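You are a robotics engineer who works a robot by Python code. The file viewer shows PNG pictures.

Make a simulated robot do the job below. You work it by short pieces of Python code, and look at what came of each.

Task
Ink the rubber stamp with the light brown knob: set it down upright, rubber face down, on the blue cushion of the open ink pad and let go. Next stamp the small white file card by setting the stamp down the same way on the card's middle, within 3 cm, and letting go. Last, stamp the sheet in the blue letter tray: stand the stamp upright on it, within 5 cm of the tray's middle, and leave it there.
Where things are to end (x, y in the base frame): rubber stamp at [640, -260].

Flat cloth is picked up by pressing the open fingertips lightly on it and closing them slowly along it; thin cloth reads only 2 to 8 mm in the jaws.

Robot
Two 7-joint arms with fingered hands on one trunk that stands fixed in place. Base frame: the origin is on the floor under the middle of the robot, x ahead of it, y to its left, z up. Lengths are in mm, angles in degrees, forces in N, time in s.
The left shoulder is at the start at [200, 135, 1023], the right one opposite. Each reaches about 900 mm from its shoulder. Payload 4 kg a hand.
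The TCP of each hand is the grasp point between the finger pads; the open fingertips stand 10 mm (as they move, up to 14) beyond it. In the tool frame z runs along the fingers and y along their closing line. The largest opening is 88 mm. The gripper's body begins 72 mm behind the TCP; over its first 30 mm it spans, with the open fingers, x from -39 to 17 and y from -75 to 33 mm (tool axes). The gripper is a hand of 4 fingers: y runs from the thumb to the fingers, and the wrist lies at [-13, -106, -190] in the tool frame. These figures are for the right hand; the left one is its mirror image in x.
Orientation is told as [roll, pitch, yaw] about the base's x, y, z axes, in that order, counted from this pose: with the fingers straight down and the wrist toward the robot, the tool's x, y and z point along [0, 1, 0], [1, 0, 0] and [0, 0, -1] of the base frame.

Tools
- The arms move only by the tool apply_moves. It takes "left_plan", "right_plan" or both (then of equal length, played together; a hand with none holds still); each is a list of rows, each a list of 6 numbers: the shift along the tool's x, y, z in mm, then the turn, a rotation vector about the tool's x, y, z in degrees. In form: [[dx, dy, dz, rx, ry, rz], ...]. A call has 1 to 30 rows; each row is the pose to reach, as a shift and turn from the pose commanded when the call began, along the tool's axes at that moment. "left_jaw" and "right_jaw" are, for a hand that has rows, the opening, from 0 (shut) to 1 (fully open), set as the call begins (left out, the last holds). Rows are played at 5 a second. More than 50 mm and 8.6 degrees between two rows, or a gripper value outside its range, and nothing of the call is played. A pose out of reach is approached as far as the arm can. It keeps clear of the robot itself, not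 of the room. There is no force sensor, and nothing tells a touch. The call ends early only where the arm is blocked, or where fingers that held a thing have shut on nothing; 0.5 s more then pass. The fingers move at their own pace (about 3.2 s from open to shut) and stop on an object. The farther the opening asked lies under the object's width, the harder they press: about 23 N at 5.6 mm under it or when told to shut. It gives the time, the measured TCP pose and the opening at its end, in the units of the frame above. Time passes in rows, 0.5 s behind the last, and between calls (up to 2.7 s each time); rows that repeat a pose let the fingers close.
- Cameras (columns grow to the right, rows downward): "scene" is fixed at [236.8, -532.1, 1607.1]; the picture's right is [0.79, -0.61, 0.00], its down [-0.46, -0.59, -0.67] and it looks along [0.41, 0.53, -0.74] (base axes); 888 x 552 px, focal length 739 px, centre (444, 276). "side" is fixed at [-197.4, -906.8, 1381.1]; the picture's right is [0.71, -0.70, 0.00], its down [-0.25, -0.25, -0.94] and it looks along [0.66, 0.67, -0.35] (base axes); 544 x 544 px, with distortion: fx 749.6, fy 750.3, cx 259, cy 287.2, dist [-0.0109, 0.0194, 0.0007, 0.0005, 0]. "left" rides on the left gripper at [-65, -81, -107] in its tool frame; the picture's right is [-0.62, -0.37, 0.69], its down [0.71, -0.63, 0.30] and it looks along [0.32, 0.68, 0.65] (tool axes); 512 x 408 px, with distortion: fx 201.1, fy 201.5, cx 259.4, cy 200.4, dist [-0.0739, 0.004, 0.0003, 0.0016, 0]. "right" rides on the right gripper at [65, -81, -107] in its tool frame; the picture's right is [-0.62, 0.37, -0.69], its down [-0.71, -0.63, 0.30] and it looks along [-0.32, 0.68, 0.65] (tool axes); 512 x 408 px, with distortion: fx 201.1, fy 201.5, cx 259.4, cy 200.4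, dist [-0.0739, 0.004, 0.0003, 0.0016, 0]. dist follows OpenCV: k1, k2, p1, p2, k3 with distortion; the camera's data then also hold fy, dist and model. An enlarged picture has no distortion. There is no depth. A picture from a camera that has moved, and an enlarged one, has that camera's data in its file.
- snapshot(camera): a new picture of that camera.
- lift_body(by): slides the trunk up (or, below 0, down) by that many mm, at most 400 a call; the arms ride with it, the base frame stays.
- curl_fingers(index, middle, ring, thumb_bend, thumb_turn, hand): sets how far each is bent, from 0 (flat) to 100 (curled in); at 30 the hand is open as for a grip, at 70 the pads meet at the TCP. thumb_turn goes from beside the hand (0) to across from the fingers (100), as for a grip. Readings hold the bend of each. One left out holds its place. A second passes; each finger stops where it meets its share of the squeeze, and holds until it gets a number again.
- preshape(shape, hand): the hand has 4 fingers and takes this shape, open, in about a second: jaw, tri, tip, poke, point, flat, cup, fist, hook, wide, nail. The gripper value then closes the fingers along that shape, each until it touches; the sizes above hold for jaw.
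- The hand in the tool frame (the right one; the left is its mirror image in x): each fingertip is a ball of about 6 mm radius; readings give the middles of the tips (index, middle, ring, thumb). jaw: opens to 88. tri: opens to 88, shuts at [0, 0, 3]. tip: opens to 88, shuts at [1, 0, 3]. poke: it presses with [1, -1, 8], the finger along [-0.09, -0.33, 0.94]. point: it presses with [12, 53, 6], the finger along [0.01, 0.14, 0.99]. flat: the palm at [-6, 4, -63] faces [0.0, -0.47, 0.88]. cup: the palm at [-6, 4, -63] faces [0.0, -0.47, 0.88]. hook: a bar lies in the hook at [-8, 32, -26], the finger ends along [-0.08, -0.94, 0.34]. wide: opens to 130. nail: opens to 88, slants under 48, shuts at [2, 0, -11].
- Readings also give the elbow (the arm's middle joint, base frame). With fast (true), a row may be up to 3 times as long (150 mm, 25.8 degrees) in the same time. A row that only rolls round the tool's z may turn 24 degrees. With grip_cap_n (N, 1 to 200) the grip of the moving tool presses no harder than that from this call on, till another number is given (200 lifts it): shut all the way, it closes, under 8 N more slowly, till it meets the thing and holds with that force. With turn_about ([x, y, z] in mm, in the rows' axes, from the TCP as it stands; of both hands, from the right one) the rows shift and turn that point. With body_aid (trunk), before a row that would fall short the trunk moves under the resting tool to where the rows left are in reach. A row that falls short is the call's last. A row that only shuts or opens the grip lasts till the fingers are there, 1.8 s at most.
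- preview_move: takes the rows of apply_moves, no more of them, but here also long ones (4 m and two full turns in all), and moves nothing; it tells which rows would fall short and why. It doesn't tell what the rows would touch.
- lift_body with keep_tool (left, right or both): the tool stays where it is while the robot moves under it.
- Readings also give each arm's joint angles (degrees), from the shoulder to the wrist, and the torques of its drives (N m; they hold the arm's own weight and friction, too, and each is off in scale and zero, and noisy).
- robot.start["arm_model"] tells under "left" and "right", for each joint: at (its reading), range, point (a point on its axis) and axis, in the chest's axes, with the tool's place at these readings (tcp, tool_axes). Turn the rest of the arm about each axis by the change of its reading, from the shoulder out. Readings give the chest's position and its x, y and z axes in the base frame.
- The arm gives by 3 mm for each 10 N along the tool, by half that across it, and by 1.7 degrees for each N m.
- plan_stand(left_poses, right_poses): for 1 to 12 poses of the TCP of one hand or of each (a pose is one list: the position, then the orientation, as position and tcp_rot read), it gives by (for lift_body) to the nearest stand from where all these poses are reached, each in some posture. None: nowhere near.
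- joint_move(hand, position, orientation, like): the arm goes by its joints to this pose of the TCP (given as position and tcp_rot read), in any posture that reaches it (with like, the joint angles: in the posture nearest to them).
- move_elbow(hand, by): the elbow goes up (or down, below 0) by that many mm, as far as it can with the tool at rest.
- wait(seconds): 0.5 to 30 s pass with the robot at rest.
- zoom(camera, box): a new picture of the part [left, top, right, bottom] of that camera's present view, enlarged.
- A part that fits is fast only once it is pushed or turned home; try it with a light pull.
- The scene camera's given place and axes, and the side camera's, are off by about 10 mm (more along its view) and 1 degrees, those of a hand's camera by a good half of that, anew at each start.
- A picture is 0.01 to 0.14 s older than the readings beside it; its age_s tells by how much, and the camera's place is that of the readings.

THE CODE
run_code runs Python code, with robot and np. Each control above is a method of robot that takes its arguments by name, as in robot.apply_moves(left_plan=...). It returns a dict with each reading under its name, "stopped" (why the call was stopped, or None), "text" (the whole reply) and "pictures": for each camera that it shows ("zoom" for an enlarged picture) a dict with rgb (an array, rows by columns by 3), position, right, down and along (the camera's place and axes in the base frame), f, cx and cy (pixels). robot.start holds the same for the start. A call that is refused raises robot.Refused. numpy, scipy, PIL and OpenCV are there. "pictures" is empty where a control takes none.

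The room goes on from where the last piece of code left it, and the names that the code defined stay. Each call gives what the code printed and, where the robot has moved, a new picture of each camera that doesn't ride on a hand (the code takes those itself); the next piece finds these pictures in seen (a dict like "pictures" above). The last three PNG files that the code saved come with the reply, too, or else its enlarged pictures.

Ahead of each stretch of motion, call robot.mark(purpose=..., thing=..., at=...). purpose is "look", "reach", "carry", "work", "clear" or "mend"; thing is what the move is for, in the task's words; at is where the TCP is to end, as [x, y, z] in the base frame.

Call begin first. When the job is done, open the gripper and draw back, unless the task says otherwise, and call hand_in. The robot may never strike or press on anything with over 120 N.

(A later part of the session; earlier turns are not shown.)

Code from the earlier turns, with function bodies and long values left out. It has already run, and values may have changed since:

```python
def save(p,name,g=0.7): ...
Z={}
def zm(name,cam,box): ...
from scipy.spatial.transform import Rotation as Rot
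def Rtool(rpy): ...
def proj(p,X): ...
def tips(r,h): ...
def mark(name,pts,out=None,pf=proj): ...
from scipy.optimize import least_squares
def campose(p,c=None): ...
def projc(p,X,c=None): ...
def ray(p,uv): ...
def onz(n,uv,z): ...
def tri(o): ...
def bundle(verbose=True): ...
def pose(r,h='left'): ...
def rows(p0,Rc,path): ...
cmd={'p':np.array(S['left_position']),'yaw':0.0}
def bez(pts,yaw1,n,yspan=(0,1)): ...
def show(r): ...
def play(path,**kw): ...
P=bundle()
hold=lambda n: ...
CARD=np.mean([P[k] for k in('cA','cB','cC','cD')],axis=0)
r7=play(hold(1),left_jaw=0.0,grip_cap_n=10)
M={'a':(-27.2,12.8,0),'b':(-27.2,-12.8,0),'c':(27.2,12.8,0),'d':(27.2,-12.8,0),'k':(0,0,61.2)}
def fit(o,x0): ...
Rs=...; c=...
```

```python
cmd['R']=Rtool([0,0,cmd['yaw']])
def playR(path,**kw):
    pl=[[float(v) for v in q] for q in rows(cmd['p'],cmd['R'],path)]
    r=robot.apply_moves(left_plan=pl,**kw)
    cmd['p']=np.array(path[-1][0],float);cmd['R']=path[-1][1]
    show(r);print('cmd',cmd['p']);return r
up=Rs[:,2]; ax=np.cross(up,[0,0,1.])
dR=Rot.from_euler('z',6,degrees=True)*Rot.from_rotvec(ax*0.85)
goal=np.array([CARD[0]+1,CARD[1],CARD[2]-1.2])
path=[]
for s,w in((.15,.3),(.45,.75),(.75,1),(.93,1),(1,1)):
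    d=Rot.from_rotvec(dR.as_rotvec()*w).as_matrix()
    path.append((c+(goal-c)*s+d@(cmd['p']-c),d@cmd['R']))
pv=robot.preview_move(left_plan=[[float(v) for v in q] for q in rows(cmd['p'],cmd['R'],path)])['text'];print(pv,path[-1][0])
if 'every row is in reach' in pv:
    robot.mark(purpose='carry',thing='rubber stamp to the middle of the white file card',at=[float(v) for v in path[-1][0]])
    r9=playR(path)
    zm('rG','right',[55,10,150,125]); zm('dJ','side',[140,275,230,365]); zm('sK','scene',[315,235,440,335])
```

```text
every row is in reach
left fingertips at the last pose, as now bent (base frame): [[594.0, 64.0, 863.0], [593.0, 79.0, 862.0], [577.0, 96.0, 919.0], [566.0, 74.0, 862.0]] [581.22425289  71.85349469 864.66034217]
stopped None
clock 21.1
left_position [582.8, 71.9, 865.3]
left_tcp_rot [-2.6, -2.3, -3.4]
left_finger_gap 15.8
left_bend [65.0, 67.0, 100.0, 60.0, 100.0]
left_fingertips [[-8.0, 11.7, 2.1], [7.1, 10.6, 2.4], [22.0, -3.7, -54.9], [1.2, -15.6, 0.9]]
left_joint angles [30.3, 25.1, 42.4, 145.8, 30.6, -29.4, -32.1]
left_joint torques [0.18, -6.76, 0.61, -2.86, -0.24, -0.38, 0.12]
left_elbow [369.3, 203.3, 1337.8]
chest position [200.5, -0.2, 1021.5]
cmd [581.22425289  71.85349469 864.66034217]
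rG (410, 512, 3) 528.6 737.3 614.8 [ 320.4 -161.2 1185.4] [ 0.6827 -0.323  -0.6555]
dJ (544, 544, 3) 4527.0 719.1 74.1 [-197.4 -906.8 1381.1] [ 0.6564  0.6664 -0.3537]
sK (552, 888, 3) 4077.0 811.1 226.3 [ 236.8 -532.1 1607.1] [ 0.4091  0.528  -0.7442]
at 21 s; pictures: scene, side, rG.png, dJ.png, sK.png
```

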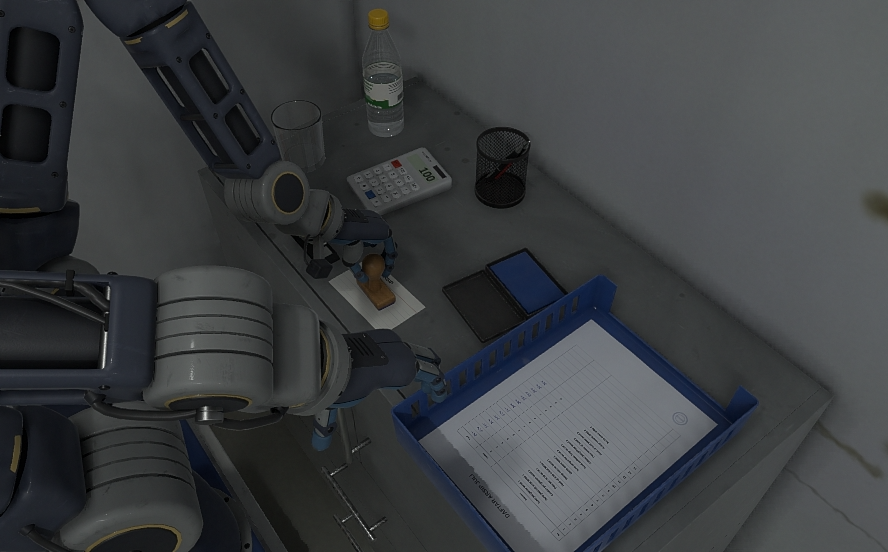

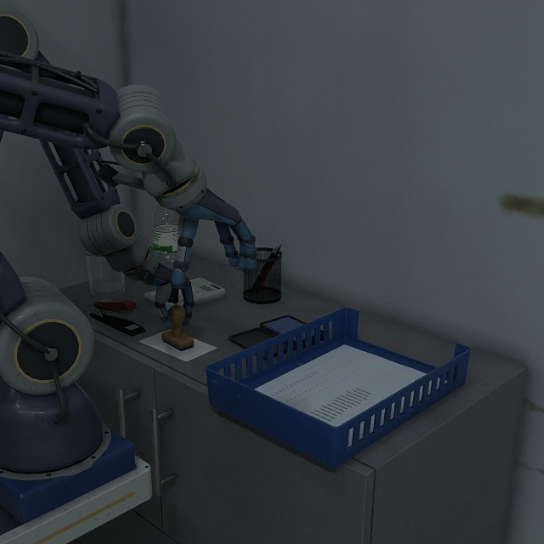

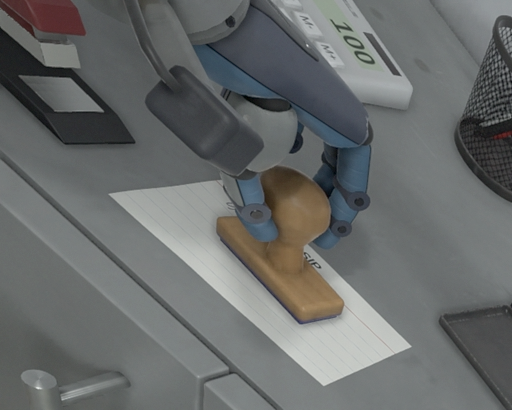

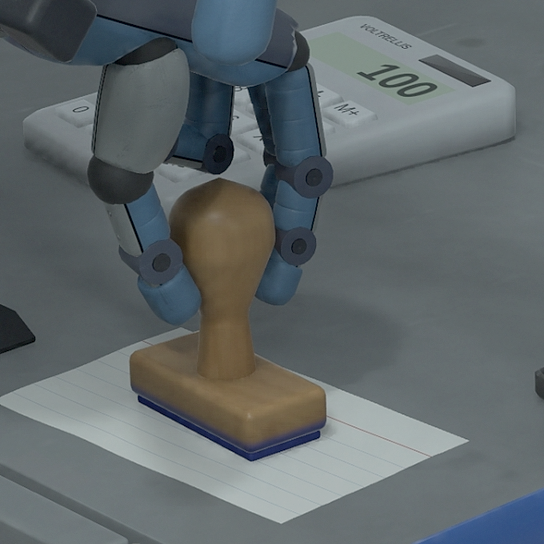

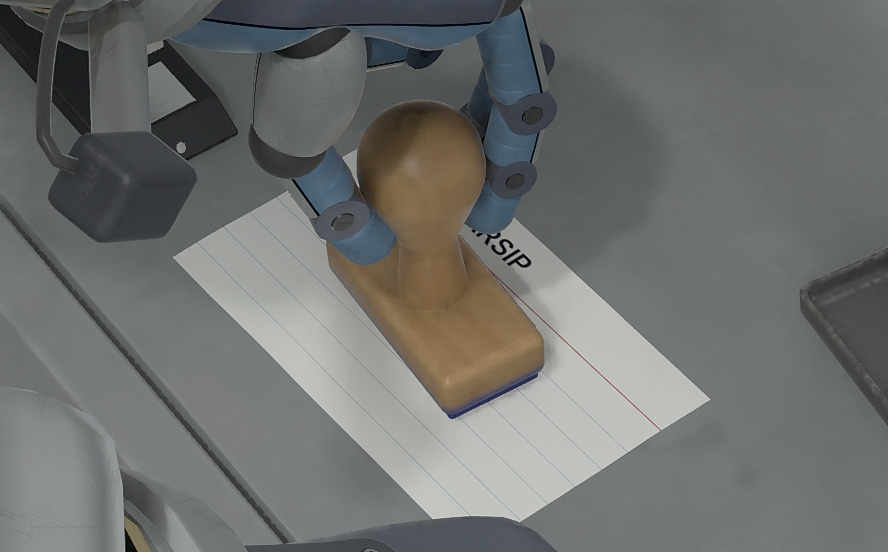

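```python
c,Rs=fit([('dJ','a',(250,461)),('dJ','b',(320,437)),('dJ','c',(138,403)),('sK','a',(450,418)),('sK','b',(538,376)),('rG','a',(302,324)),('rG','b',(339,316)),
 ('sK','k',(421,163)),('dJ','k',(222,230))],[581,71,820,88,0,0])
holdR=lambda n:[(cmd['p'].copy(),cmd['R'])]*n
robot.mark(purpose='clear',thing='rubber stamp',at=[float(v) for v in cmd['p']])
r10=playR(holdR(1),left_jaw=0.72)
zm('lL','left',[180,150,350,320]); zm('dK','side',[140,275,230,365]); zm('sL','scene',[315,235,440,335])
```

```text
pose [ 5.818e+02  6.990e+01  8.211e+02  8.820e+01 -5.000e-01  4.000e-01] up [0.006 0.009 1.   ] res [ 0.8 -0.7  0.4 -0.9  0.9  0.4  0.8  0.3  0.4 -0.6 -0.9  0.9 -1.5  0.2
  0.1  0.3  0.2 -0.7]
a [568.1  43.1 821.5]
b [593.7  42.3 821.3]
c [569.8  97.5 821. ]
d [595.4  96.7 820.8]
k [582.2  70.5 882.3]
stopped None
clock 22.4
left_position [582.1, 72.4, 864.8]
left_tcp_rot [-2.4, -2.3, -3.6]
left_finger_gap 64.1
left_bend [41.0, 42.0, 96.0, 41.0, 99.0]
left_fingertips [[-8.0, 37.9, 3.9], [6.7, 37.5, 3.2], [21.0, -6.5, -46.7], [0.4, -37.9, 2.9]]
left_joint angles [30.3, 25.3, 42.4, 145.9, 30.5, -29.5, -32.2]
left_joint torques [0.01, -7.58, 0.81, -3.34, -0.21, -0.35, 0.07]
left_elbow [364.8, 201.8, 1335.8]
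chest position [200.6, -0.2, 1021.4]
cmd [581.22425289  71.85349469 864.66034217]
lL (410, 512, 3) 468.6 242.7 119.3 [493.7  16.9 970.9] [ 0.7265  0.2521 -0.6393]
dK (544, 544, 3) 4527.0 719.1 74.1 [-197.4 -906.8 1381.1] [ 0.6564  0.6664 -0.3537]
sL (552, 888, 3) 4077.0 811.1 226.3 [ 236.8 -532.1 1607.1] [ 0.4091  0.528  -0.7442]
at 22 s; pictures: scene, side, lL.png, dK.png, sL.png
```

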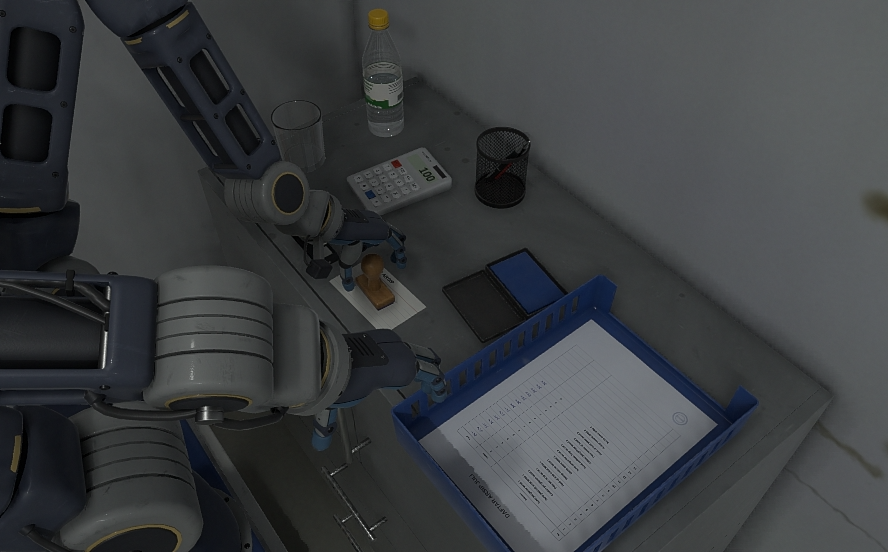

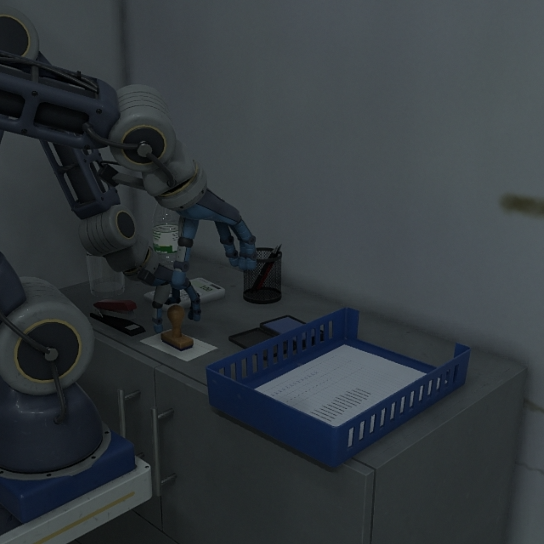

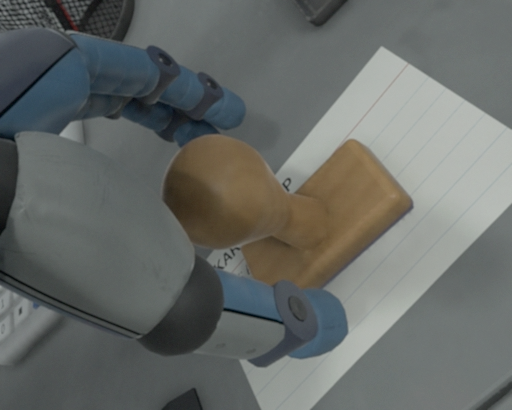

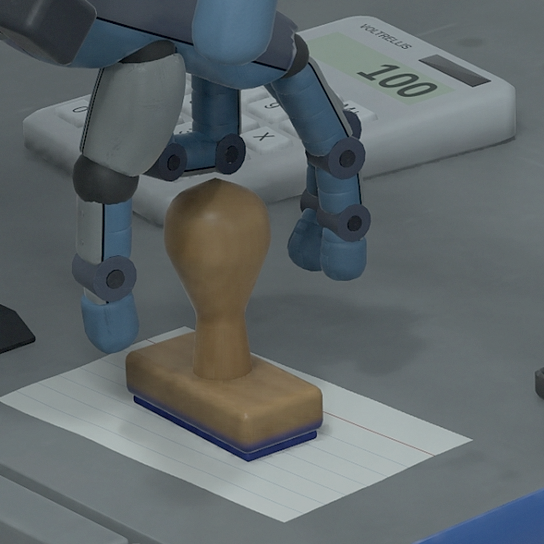

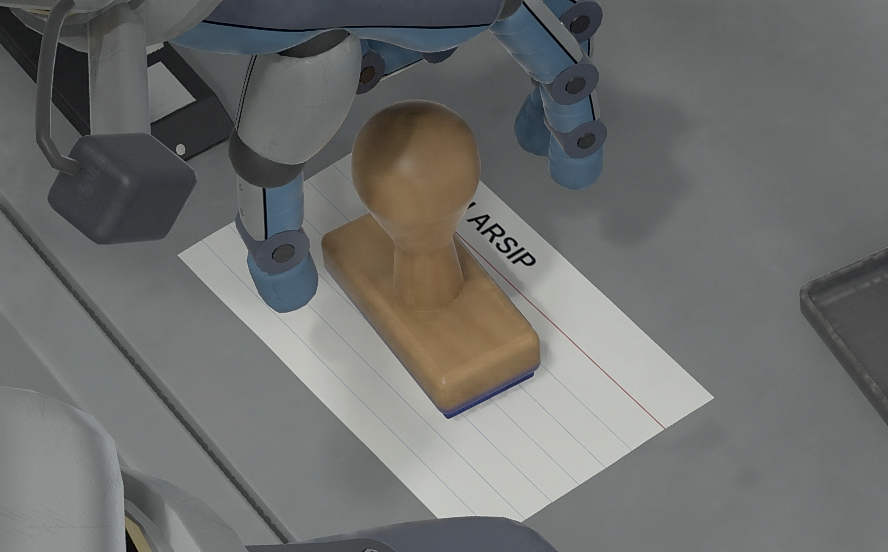

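```python
def bezR(pts,dyaw,n,yspan=(0,1)):
    cmd['yaw']=0.0
    return [(p,Rot.from_euler('z',y,degrees=True).as_matrix()@cmd['R']) for p,y in bez(pts,dyaw,n,yspan)]
path=bezR([[586,72,1005],[642,-258,1015],[642,-258,883]],-38,17,(.1,.75))
pv=robot.preview_move(left_plan=[[float(v) for v in q] for q in rows(cmd['p'],cmd['R'],path)])['text'];print(pv)
print(np.array([p for p,_ in path]).round())
assert 'every row is in reach' in pv
robot.wait(seconds=1.0)
robot.mark(purpose='reach',thing='rubber stamp',at=[float(v) for v in cmd['p']])
r11=playR(holdR(1),left_jaw=0.0,grip_cap_n=10)
assert 9<r11['left_finger_gap']<30
robot.mark(purpose='carry',thing='rubber stamp to the sheet in the blue letter tray',at=[642,-258,869])
r12=playR(path)
zm('lM','left',[180,150,350,320]); zm('dL','side',[290,310,390,410]); zm('sM','scene',[500,355,640,465])
```

```text
every row is in reach
left fingertips at the last pose, as now bent (base frame): [[666.0, -289.0, 881.0], [675.0, -277.0, 881.0], [652.0, -235.0, 929.0], [614.0, -233.0, 879.0]]
[[ 581.   72.  869.]
 [ 582.   70.  881.]
 [ 584.   64.  899.]
 [ 587.   51.  920.]
 [ 591.   29.  940.]
 [ 597.    0.  956.]
 [ 603.  -33.  967.]
 [ 609.  -70.  974.]
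 [ 616. -108.  976.]
 [ 622. -145.  974.]
 [ 629. -179.  966.]
 [ 634. -210.  954.]
 [ 638. -234.  937.]
 [ 641. -249.  917.]
 [ 642. -256.  899.]
 [ 642. -258.  887.]
 [ 642. -258.  883.]]
stopped None
clock 26.1
left_position [582.1, 72.4, 864.6]
left_tcp_rot [-2.4, -2.3, -3.6]
left_finger_gap 11.3
left_bend [66.0, 68.0, 98.0, 62.0, 100.0]
left_fingertips [[-7.8, 10.1, 5.0], [6.6, 8.5, 3.7], [21.1, -6.1, -50.0], [0.3, -15.2, 2.5]]
left_joint angles [30.3, 25.3, 42.4, 145.9, 30.5, -29.5, -32.2]
left_joint torques [-0.06, -7.3, 0.66, -3.51, -0.2, -0.39, 0.09]
left_elbow [368.0, 204.6, 1339.0]
chest position [200.6, -0.2, 1021.4]
cmd [581.22425289  71.85349469 864.66034217]
stopped None
clock 29.9
left_position [641.9, -258.7, 883.1]
left_tcp_rot [-2.3, -2.3, -41.5]
left_finger_gap 9.9
left_bend [65.0, 68.0, 100.0, 63.0, 100.0]
left_fingertips [[-5.9, 10.4, 3.4], [6.6, 8.5, 3.7], [20.8, -3.4, -55.4], [-0.7, -15.0, 3.4]]
left_joint angles [-35.0, 36.6, 5.7, 103.6, 34.2, 0.9, -36.3]
left_joint torques [0.26, -13.0, 0.15, -6.24, -0.11, -0.45, -0.02]
left_elbow [399.7, -5.2, 1289.0]
chest position [200.7, -0.5, 1021.4]
cmd [ 642. -258.  883.]
lM (410, 512, 3) 468.6 242.7 119.3 [ 538.6 -246.5  988.8] [ 0.7266 -0.249  -0.6404]
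dL (544, 544, 3) 4076.6 -168.5 -123.6 [-197.4 -906.8 1381.1] [ 0.6564  0.6664 -0.3537]
sM (552, 888, 3) 3706.4 -188.3 -396.4 [ 236.8 -532.1 1607.1] [ 0.4091  0.528  -0.7442]
at 30 s; pictures: scene, side, lM.png, dL.png, sM.png
```

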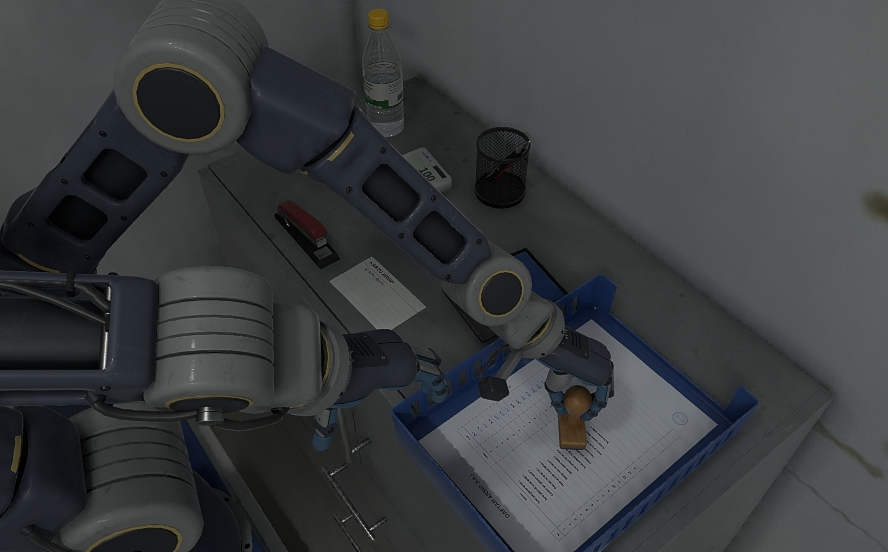

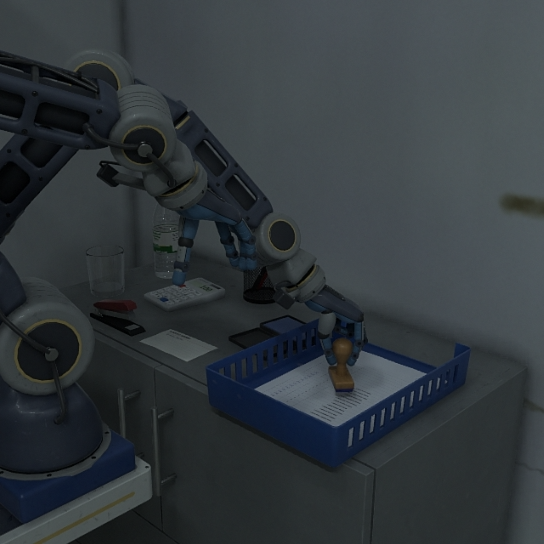

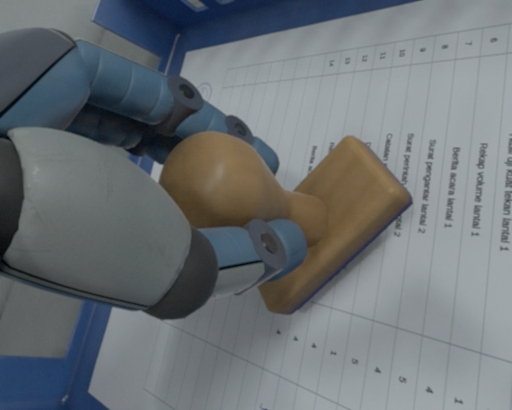

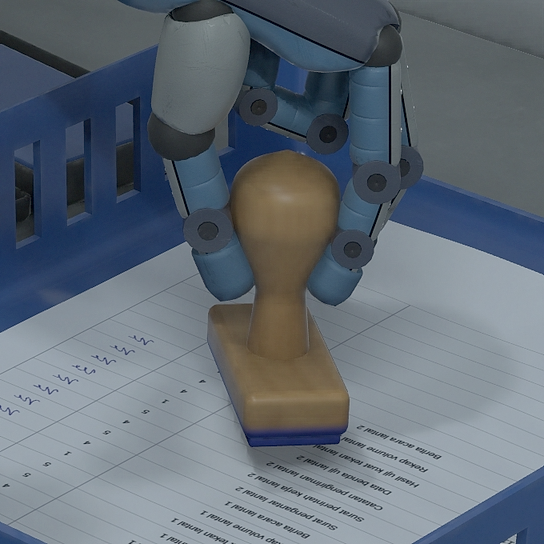

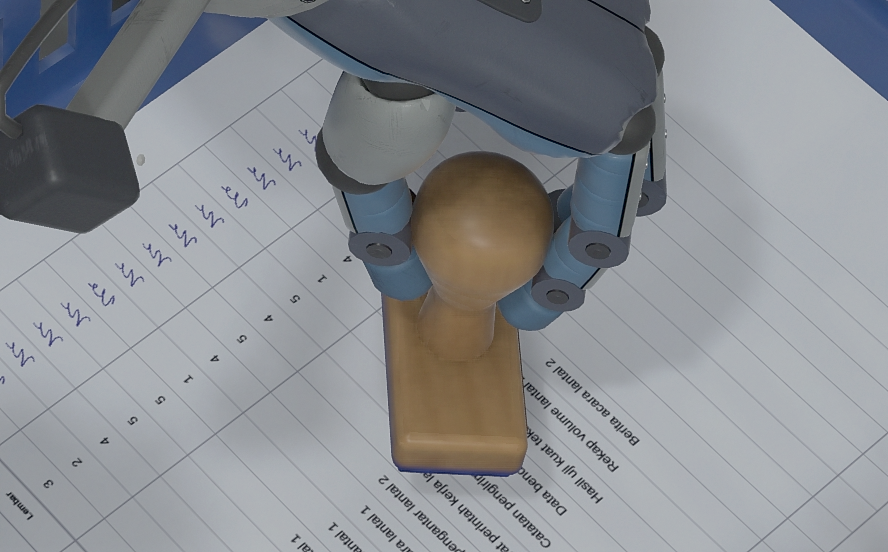

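```python
zm('sN','scene',[315,235,440,335]); zm('rH','right',[180,140,275,220]); zm('rI','right',[50,45,145,125])
c,Rs=fit([('dL','a',(252,446)),('dL','b',(340,444)),('sM','a',(399,471)),('sM','b',(512,476)),
 ('sM','k',(483,222)),('dL','k',(285,204)),('lM','k',(214,184))],[642,-258,840,50,0,0])
```

```text
sN (552, 888, 3) 4077.0 811.1 226.3 [ 236.8 -532.1 1607.1] [ 0.4091  0.528  -0.7442]
rH (410, 512, 3) 1011.8 420.6 309.7 [ 320.6 -161.6 1185.3] [ 0.6825 -0.3228 -0.6557]
rI (410, 512, 3) 777.5 968.5 712.3 [ 320.6 -161.6 1185.3] [ 0.6825 -0.3228 -0.6557]
pose [ 639.2 -257.2  842.3   50.2    1.8   -1.2] up [-0.02  -0.031  0.999] res [-0.4 -0.3  0.3 -0.8  0.1  0.2 -0.2  0.1  0.2  3.   0.8 -0.4 -1.1  1.6]
a [ 611.9 -269.8  841.4]
b [ 631.6 -286.2  841.3]
c [ 646.7 -228.1  843.4]
d [ 666.4 -244.5  843.3]
k [ 637.9 -259.   903.5]
at 30 s; pictures: sN.png, rH.png, rI.png
```

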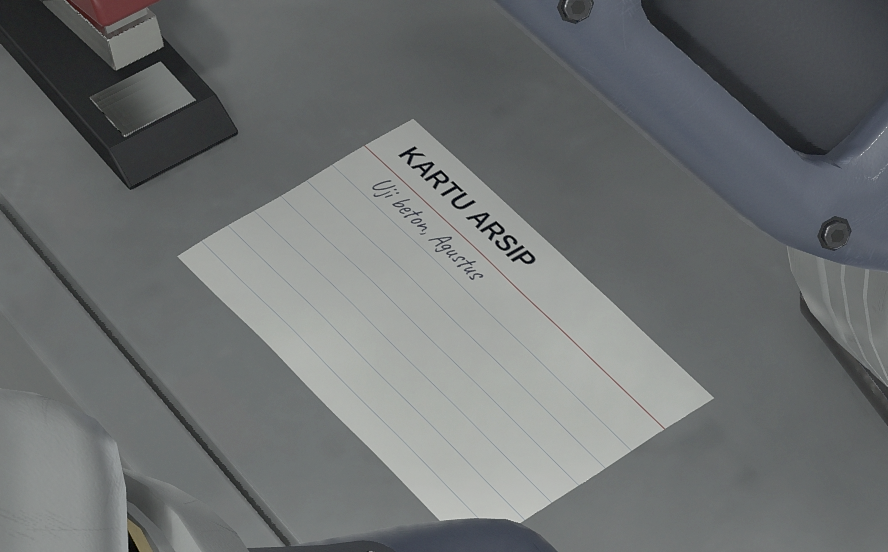

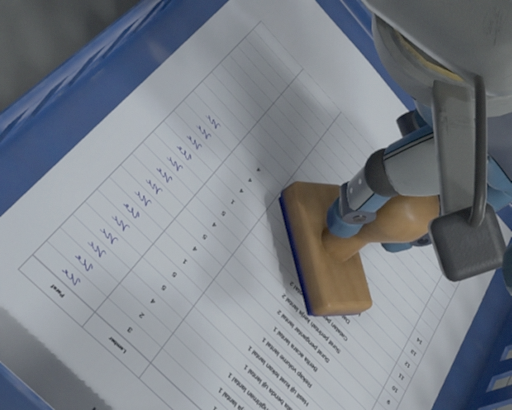

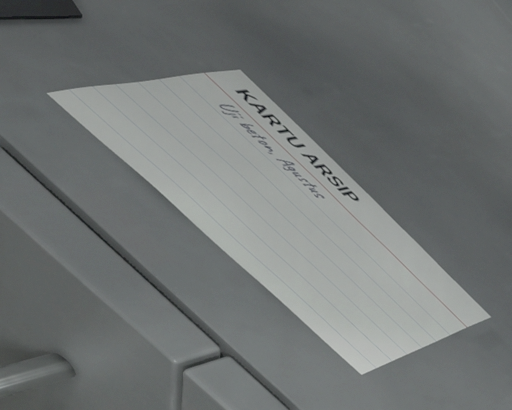

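```python
q=[tri({'sM':(322,279),'dL':(188,390),'rH':(249,182)}),tri({'sM':(268,318),'dL':(141,417),'rH':(229,208)}),tri({'sM':(295,298),'dL':(165,403),'rH':(239,195)})]
print(np.round(q,1))
c,Rs=fit([('dL','a',(252,446)),('dL','b',(340,444)),('sM','a',(399,471)),('sM','b',(512,476)),('rH','a',(309,316)),('rH','c',(279,197)),
 ('sM','k',(483,222)),('dL','k',(285,204)),('lM','k',(214,184))],[642,-258,840,50,0,0])
zs=np.mean(q,axis=0)[2]; assert 822.5<zs<827
dR=Rot.from_rotvec(np.cross(Rs[:,2],[0,0,1.])*0.85)
goal=np.array([641,-258,zs-1.5]); path=[]
for s,w in((.25,.5),(.65,1),(.92,1),(1,1)):
    d=Rot.from_rotvec(dR.as_rotvec()*w).as_matrix()
    path.append((c+(goal-c)*np.array([w,w,s])+d@(cmd['p']-c),d@cmd['R']))
robot.mark(purpose='carry',thing='rubber stamp to the sheet in the blue letter tray',at=[float(v) for v in path[-1][0]])
r13=playR(path)
zm('lN','left',[180,150,350,320]); zm('dM','side',[290,310,390,410]); zm('sO','scene',[500,355,640,465])
```

```text
[[ 646.2 -215.4  828.1]
 [ 627.3 -215.5  827. ]
 [ 636.8 -215.4  827.6]]
pose [ 638.9 -256.5  842.7   51.8    2.5   -1.2] up [-0.02  -0.044  0.999] res [-0.2 -0.5  0.3 -1.2  0.3  0.1 -0.1 -0.7 -1.5 -0.4  0.2  1.6  0.2  3.1
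  0.8 -0.6 -1.1  1.3]
a [ 612.1 -269.9  841.6]
b [ 632.2 -285.8  841.3]
c [ 645.6 -227.2  844.2]
d [ 665.8 -243.   843.9]
k [ 637.7 -259.2  903.8]
Traceback (most recent call last):
  File "code23", line 6, in <module>
    zs=np.mean(q,axis=0)[2]; assert 822.5<zs<827
                                    ^^^^^^^^^^^^
AssertionError
at 30 s; pictures: none, as the robot has not moved
```

```python
dR=Rot.from_rotvec(np.cross(Rs[:,2],[0,0,1.])*0.75)
goal=np.array([641,-258,824.0]); path=[]
for s,w in((.25,.5),(.65,1),(.92,1),(1,1)):
    d=Rot.from_rotvec(dR.as_rotvec()*w).as_matrix()
    path.append((c+(goal-c)*np.array([w,w,s])+d@(cmd['p']-c),d@cmd['R']))
robot.mark(purpose='carry',thing='rubber stamp to the sheet in the blue letter tray',at=[float(v) for v in path[-1][0]])
r13=playR(path)
zm('lN','left',[180,150,350,320]); zm('dM','side',[290,310,390,410]); zm('sO','scene',[500,355,640,465])
```

```text
stopped None
clock 31.2
left_position [645.2, -258.8, 865.0]
left_tcp_rot [-4.3, -2.8, -41.3]
left_finger_gap 10.5
left_bend [66.0, 69.0, 100.0, 63.0, 100.0]
left_fingertips [[-8.0, 10.2, 3.0], [6.6, 8.5, 3.7], [20.8, -3.4, -55.4], [-0.9, -13.8, 2.0]]
left_joint angles [-28.5, 39.4, 13.2, 103.9, 32.7, -2.5, -37.3]
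left_joint torques [-0.22, -13.26, 0.32, -5.18, -0.05, -0.27, 0.06]
left_elbow [422.3, 7.5, 1274.8]
chest position [200.7, -0.5, 1021.4]
cmd [ 644.68777796 -258.17327103  864.26128293]
lN (410, 512, 3) 468.6 242.7 119.3 [ 542.9 -242.4  973.6] [ 0.718  -0.2664 -0.6431]
dM (544, 544, 3) 4076.6 -168.5 -123.6 [-197.4 -906.8 1381.1] [ 0.6564  0.6664 -0.3537]
sO (552, 888, 3) 3706.4 -188.3 -396.4 [ 236.8 -532.1 1607.1] [ 0.4091  0.528  -0.7442]
at 31 s; pictures: scene, side, lN.png, dM.png, sO.png
```

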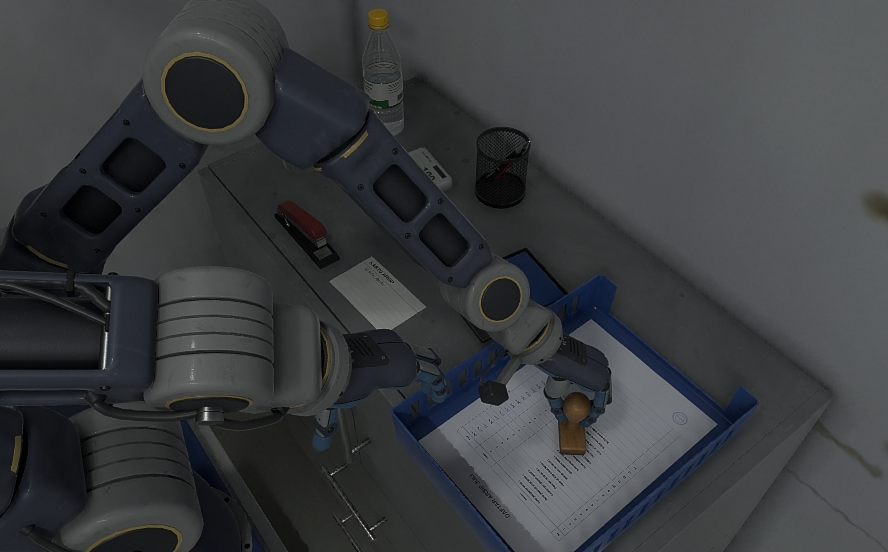

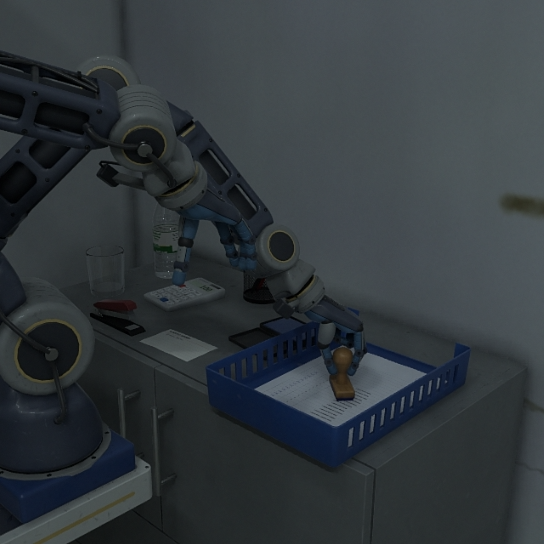

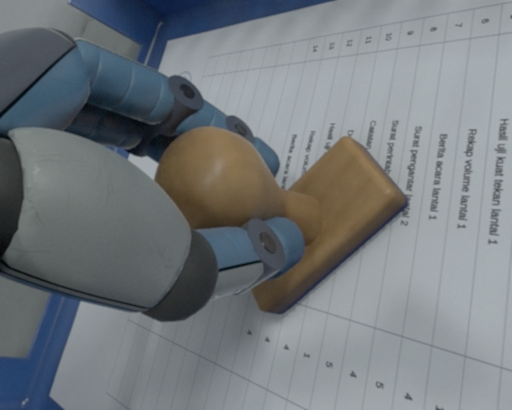

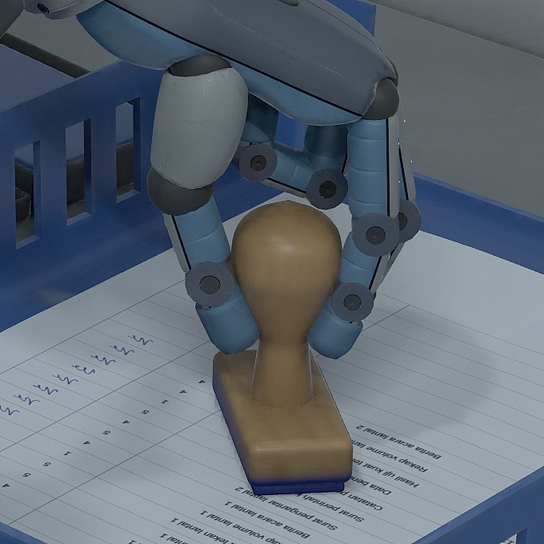

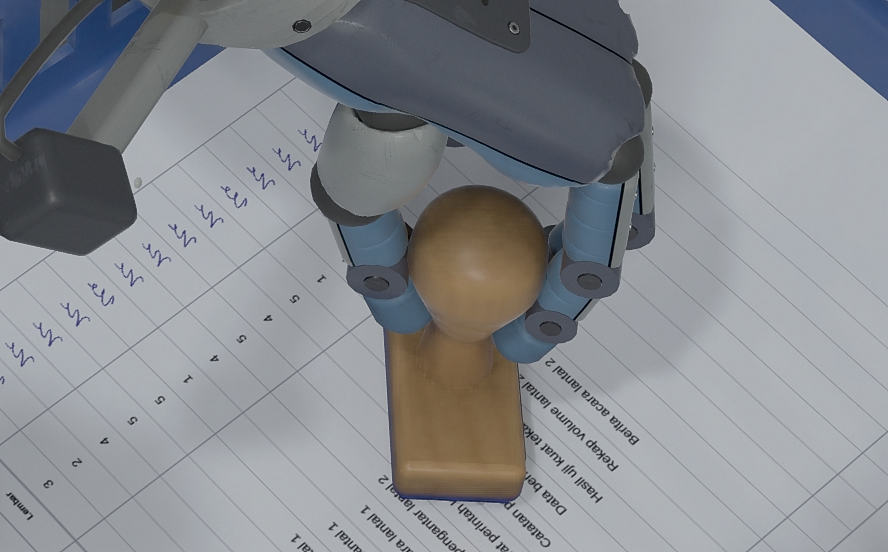

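```python
robot.mark(purpose='clear',thing='rubber stamp',at=[640,-130,1060])
r14=playR(holdR(1),left_jaw=0.85)
assert r14['left_finger_gap']>60
r15=playR(bezR([[644.7,-258.2,990],[644,-250,1045],[640,-130,1060]],0,10),left_jaw=1.0)
zm('dN','side',[290,310,390,410]); zm('sP','scene',[370,260,780,552]); zm('rJ','right',[180,140,275,220])
```

```text
stopped None
clock 32.6
left_position [643.9, -256.2, 864.1]
left_tcp_rot [-4.3, -2.8, -41.3]
left_finger_gap 74.6
left_bend [36.0, 36.0, 95.0, 36.0, 98.0]
left_fingertips [[-7.7, 43.3, 2.5], [7.7, 42.3, 1.9], [21.0, -5.9, -47.7], [-0.5, -44.0, 2.9]]
left_joint angles [-28.3, 39.6, 13.4, 103.9, 32.5, -2.7, -37.4]
left_joint torques [-0.06, -13.31, 0.32, -5.6, -0.09, -0.32, 0.05]
left_elbow [424.0, 6.9, 1276.1]
chest position [200.7, -0.5, 1021.4]
cmd [ 644.68777796 -258.17327103  864.26128293]
stopped None
clock 35.0
left_position [639.0, -127.3, 1061.9]
left_tcp_rot [-4.3, -2.8, -41.3]
left_finger_gap 88.0
left_bend [30.0, 30.0, 95.0, 33.0, 97.0]
left_fingertips [[-7.6, 50.2, 1.7], [6.9, 50.2, 2.6], [21.0, -5.9, -47.7], [0.3, -51.6, 1.4]]
left_joint angles [-31.8, 11.5, -8.5, 107.9, 36.6, 27.6, -43.8]
left_joint torques [-0.43, -8.72, -0.98, -7.5, 0.08, -0.24, 0.12]
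left_elbow [295.1, 81.6, 1369.9]
chest position [200.6, -0.4, 1021.1]
cmd [ 640. -130. 1060.]
dN (544, 544, 3) 4076.6 -168.5 -123.6 [-197.4 -906.8 1381.1] [ 0.6564  0.6664 -0.3537]
sP (552, 888, 3) 1396.2 196.4 30.2 [ 236.8 -532.1 1607.1] [ 0.4091  0.528  -0.7442]
rJ (410, 512, 3) 1011.8 420.6 309.7 [ 320.5 -161.4 1185.3] [ 0.6825 -0.3227 -0.6557]
at 35 s; pictures: scene, side, dN.png, sP.png, rJ.png
```

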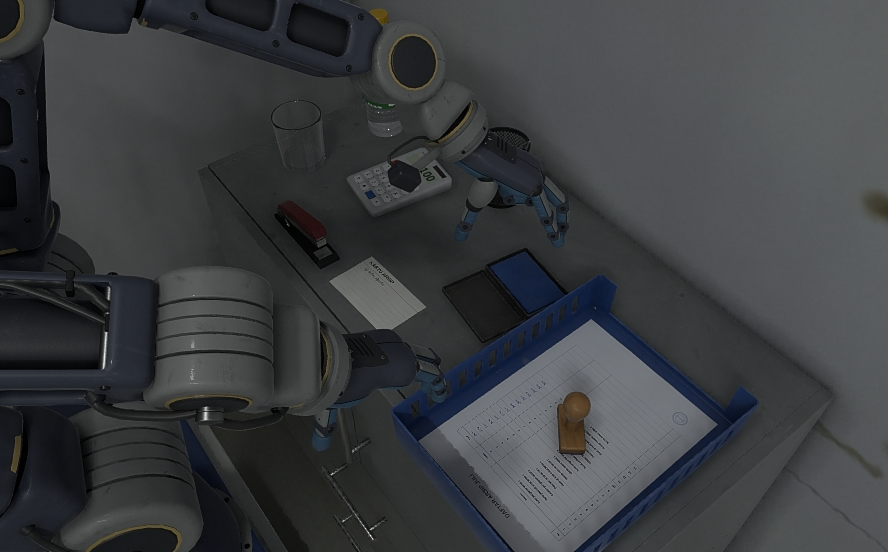

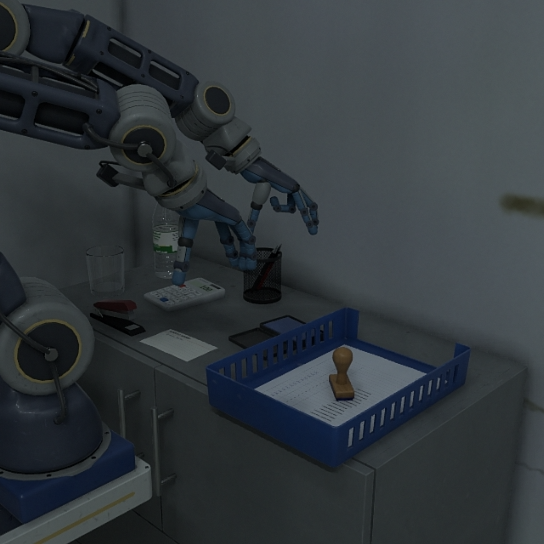

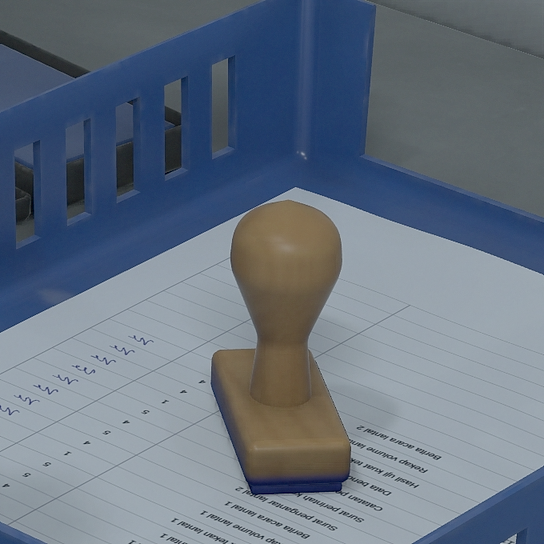

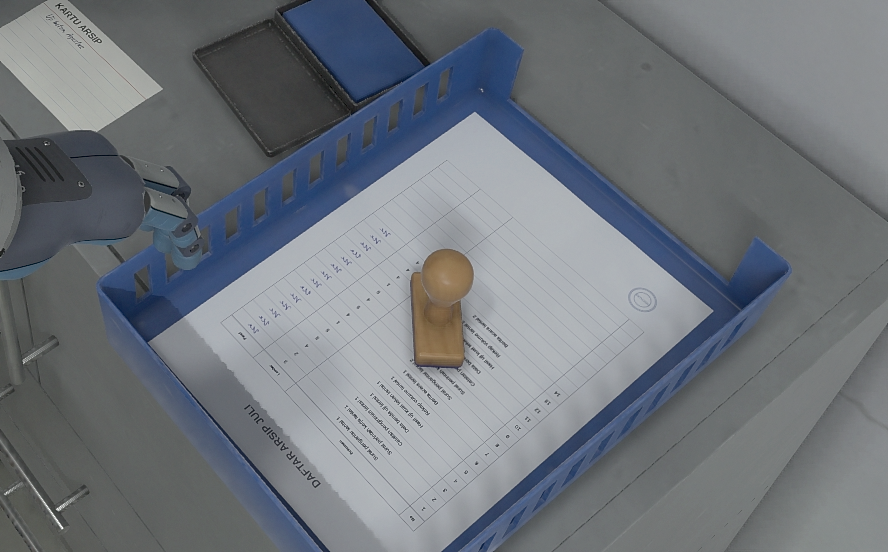

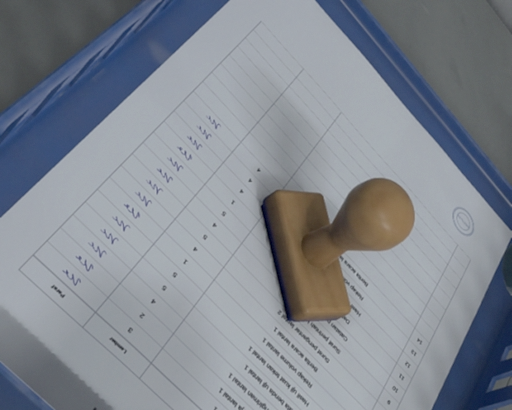

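```python
print(tri({'dN':(286,255),'sP':(447,275),'rJ':(379,214)}).round(1), 'card corner shift',(onz('sN',(714,397),P['cB'][2])-P['cB']).round(1))
```

```text
[ 643.4 -255.3  885.3] card corner shift [ 2.8  0.1 -0. ]
at 35 s; pictures: none, as the robot has not moved
```

Request:
hand_in()

```text
Handed in.
```

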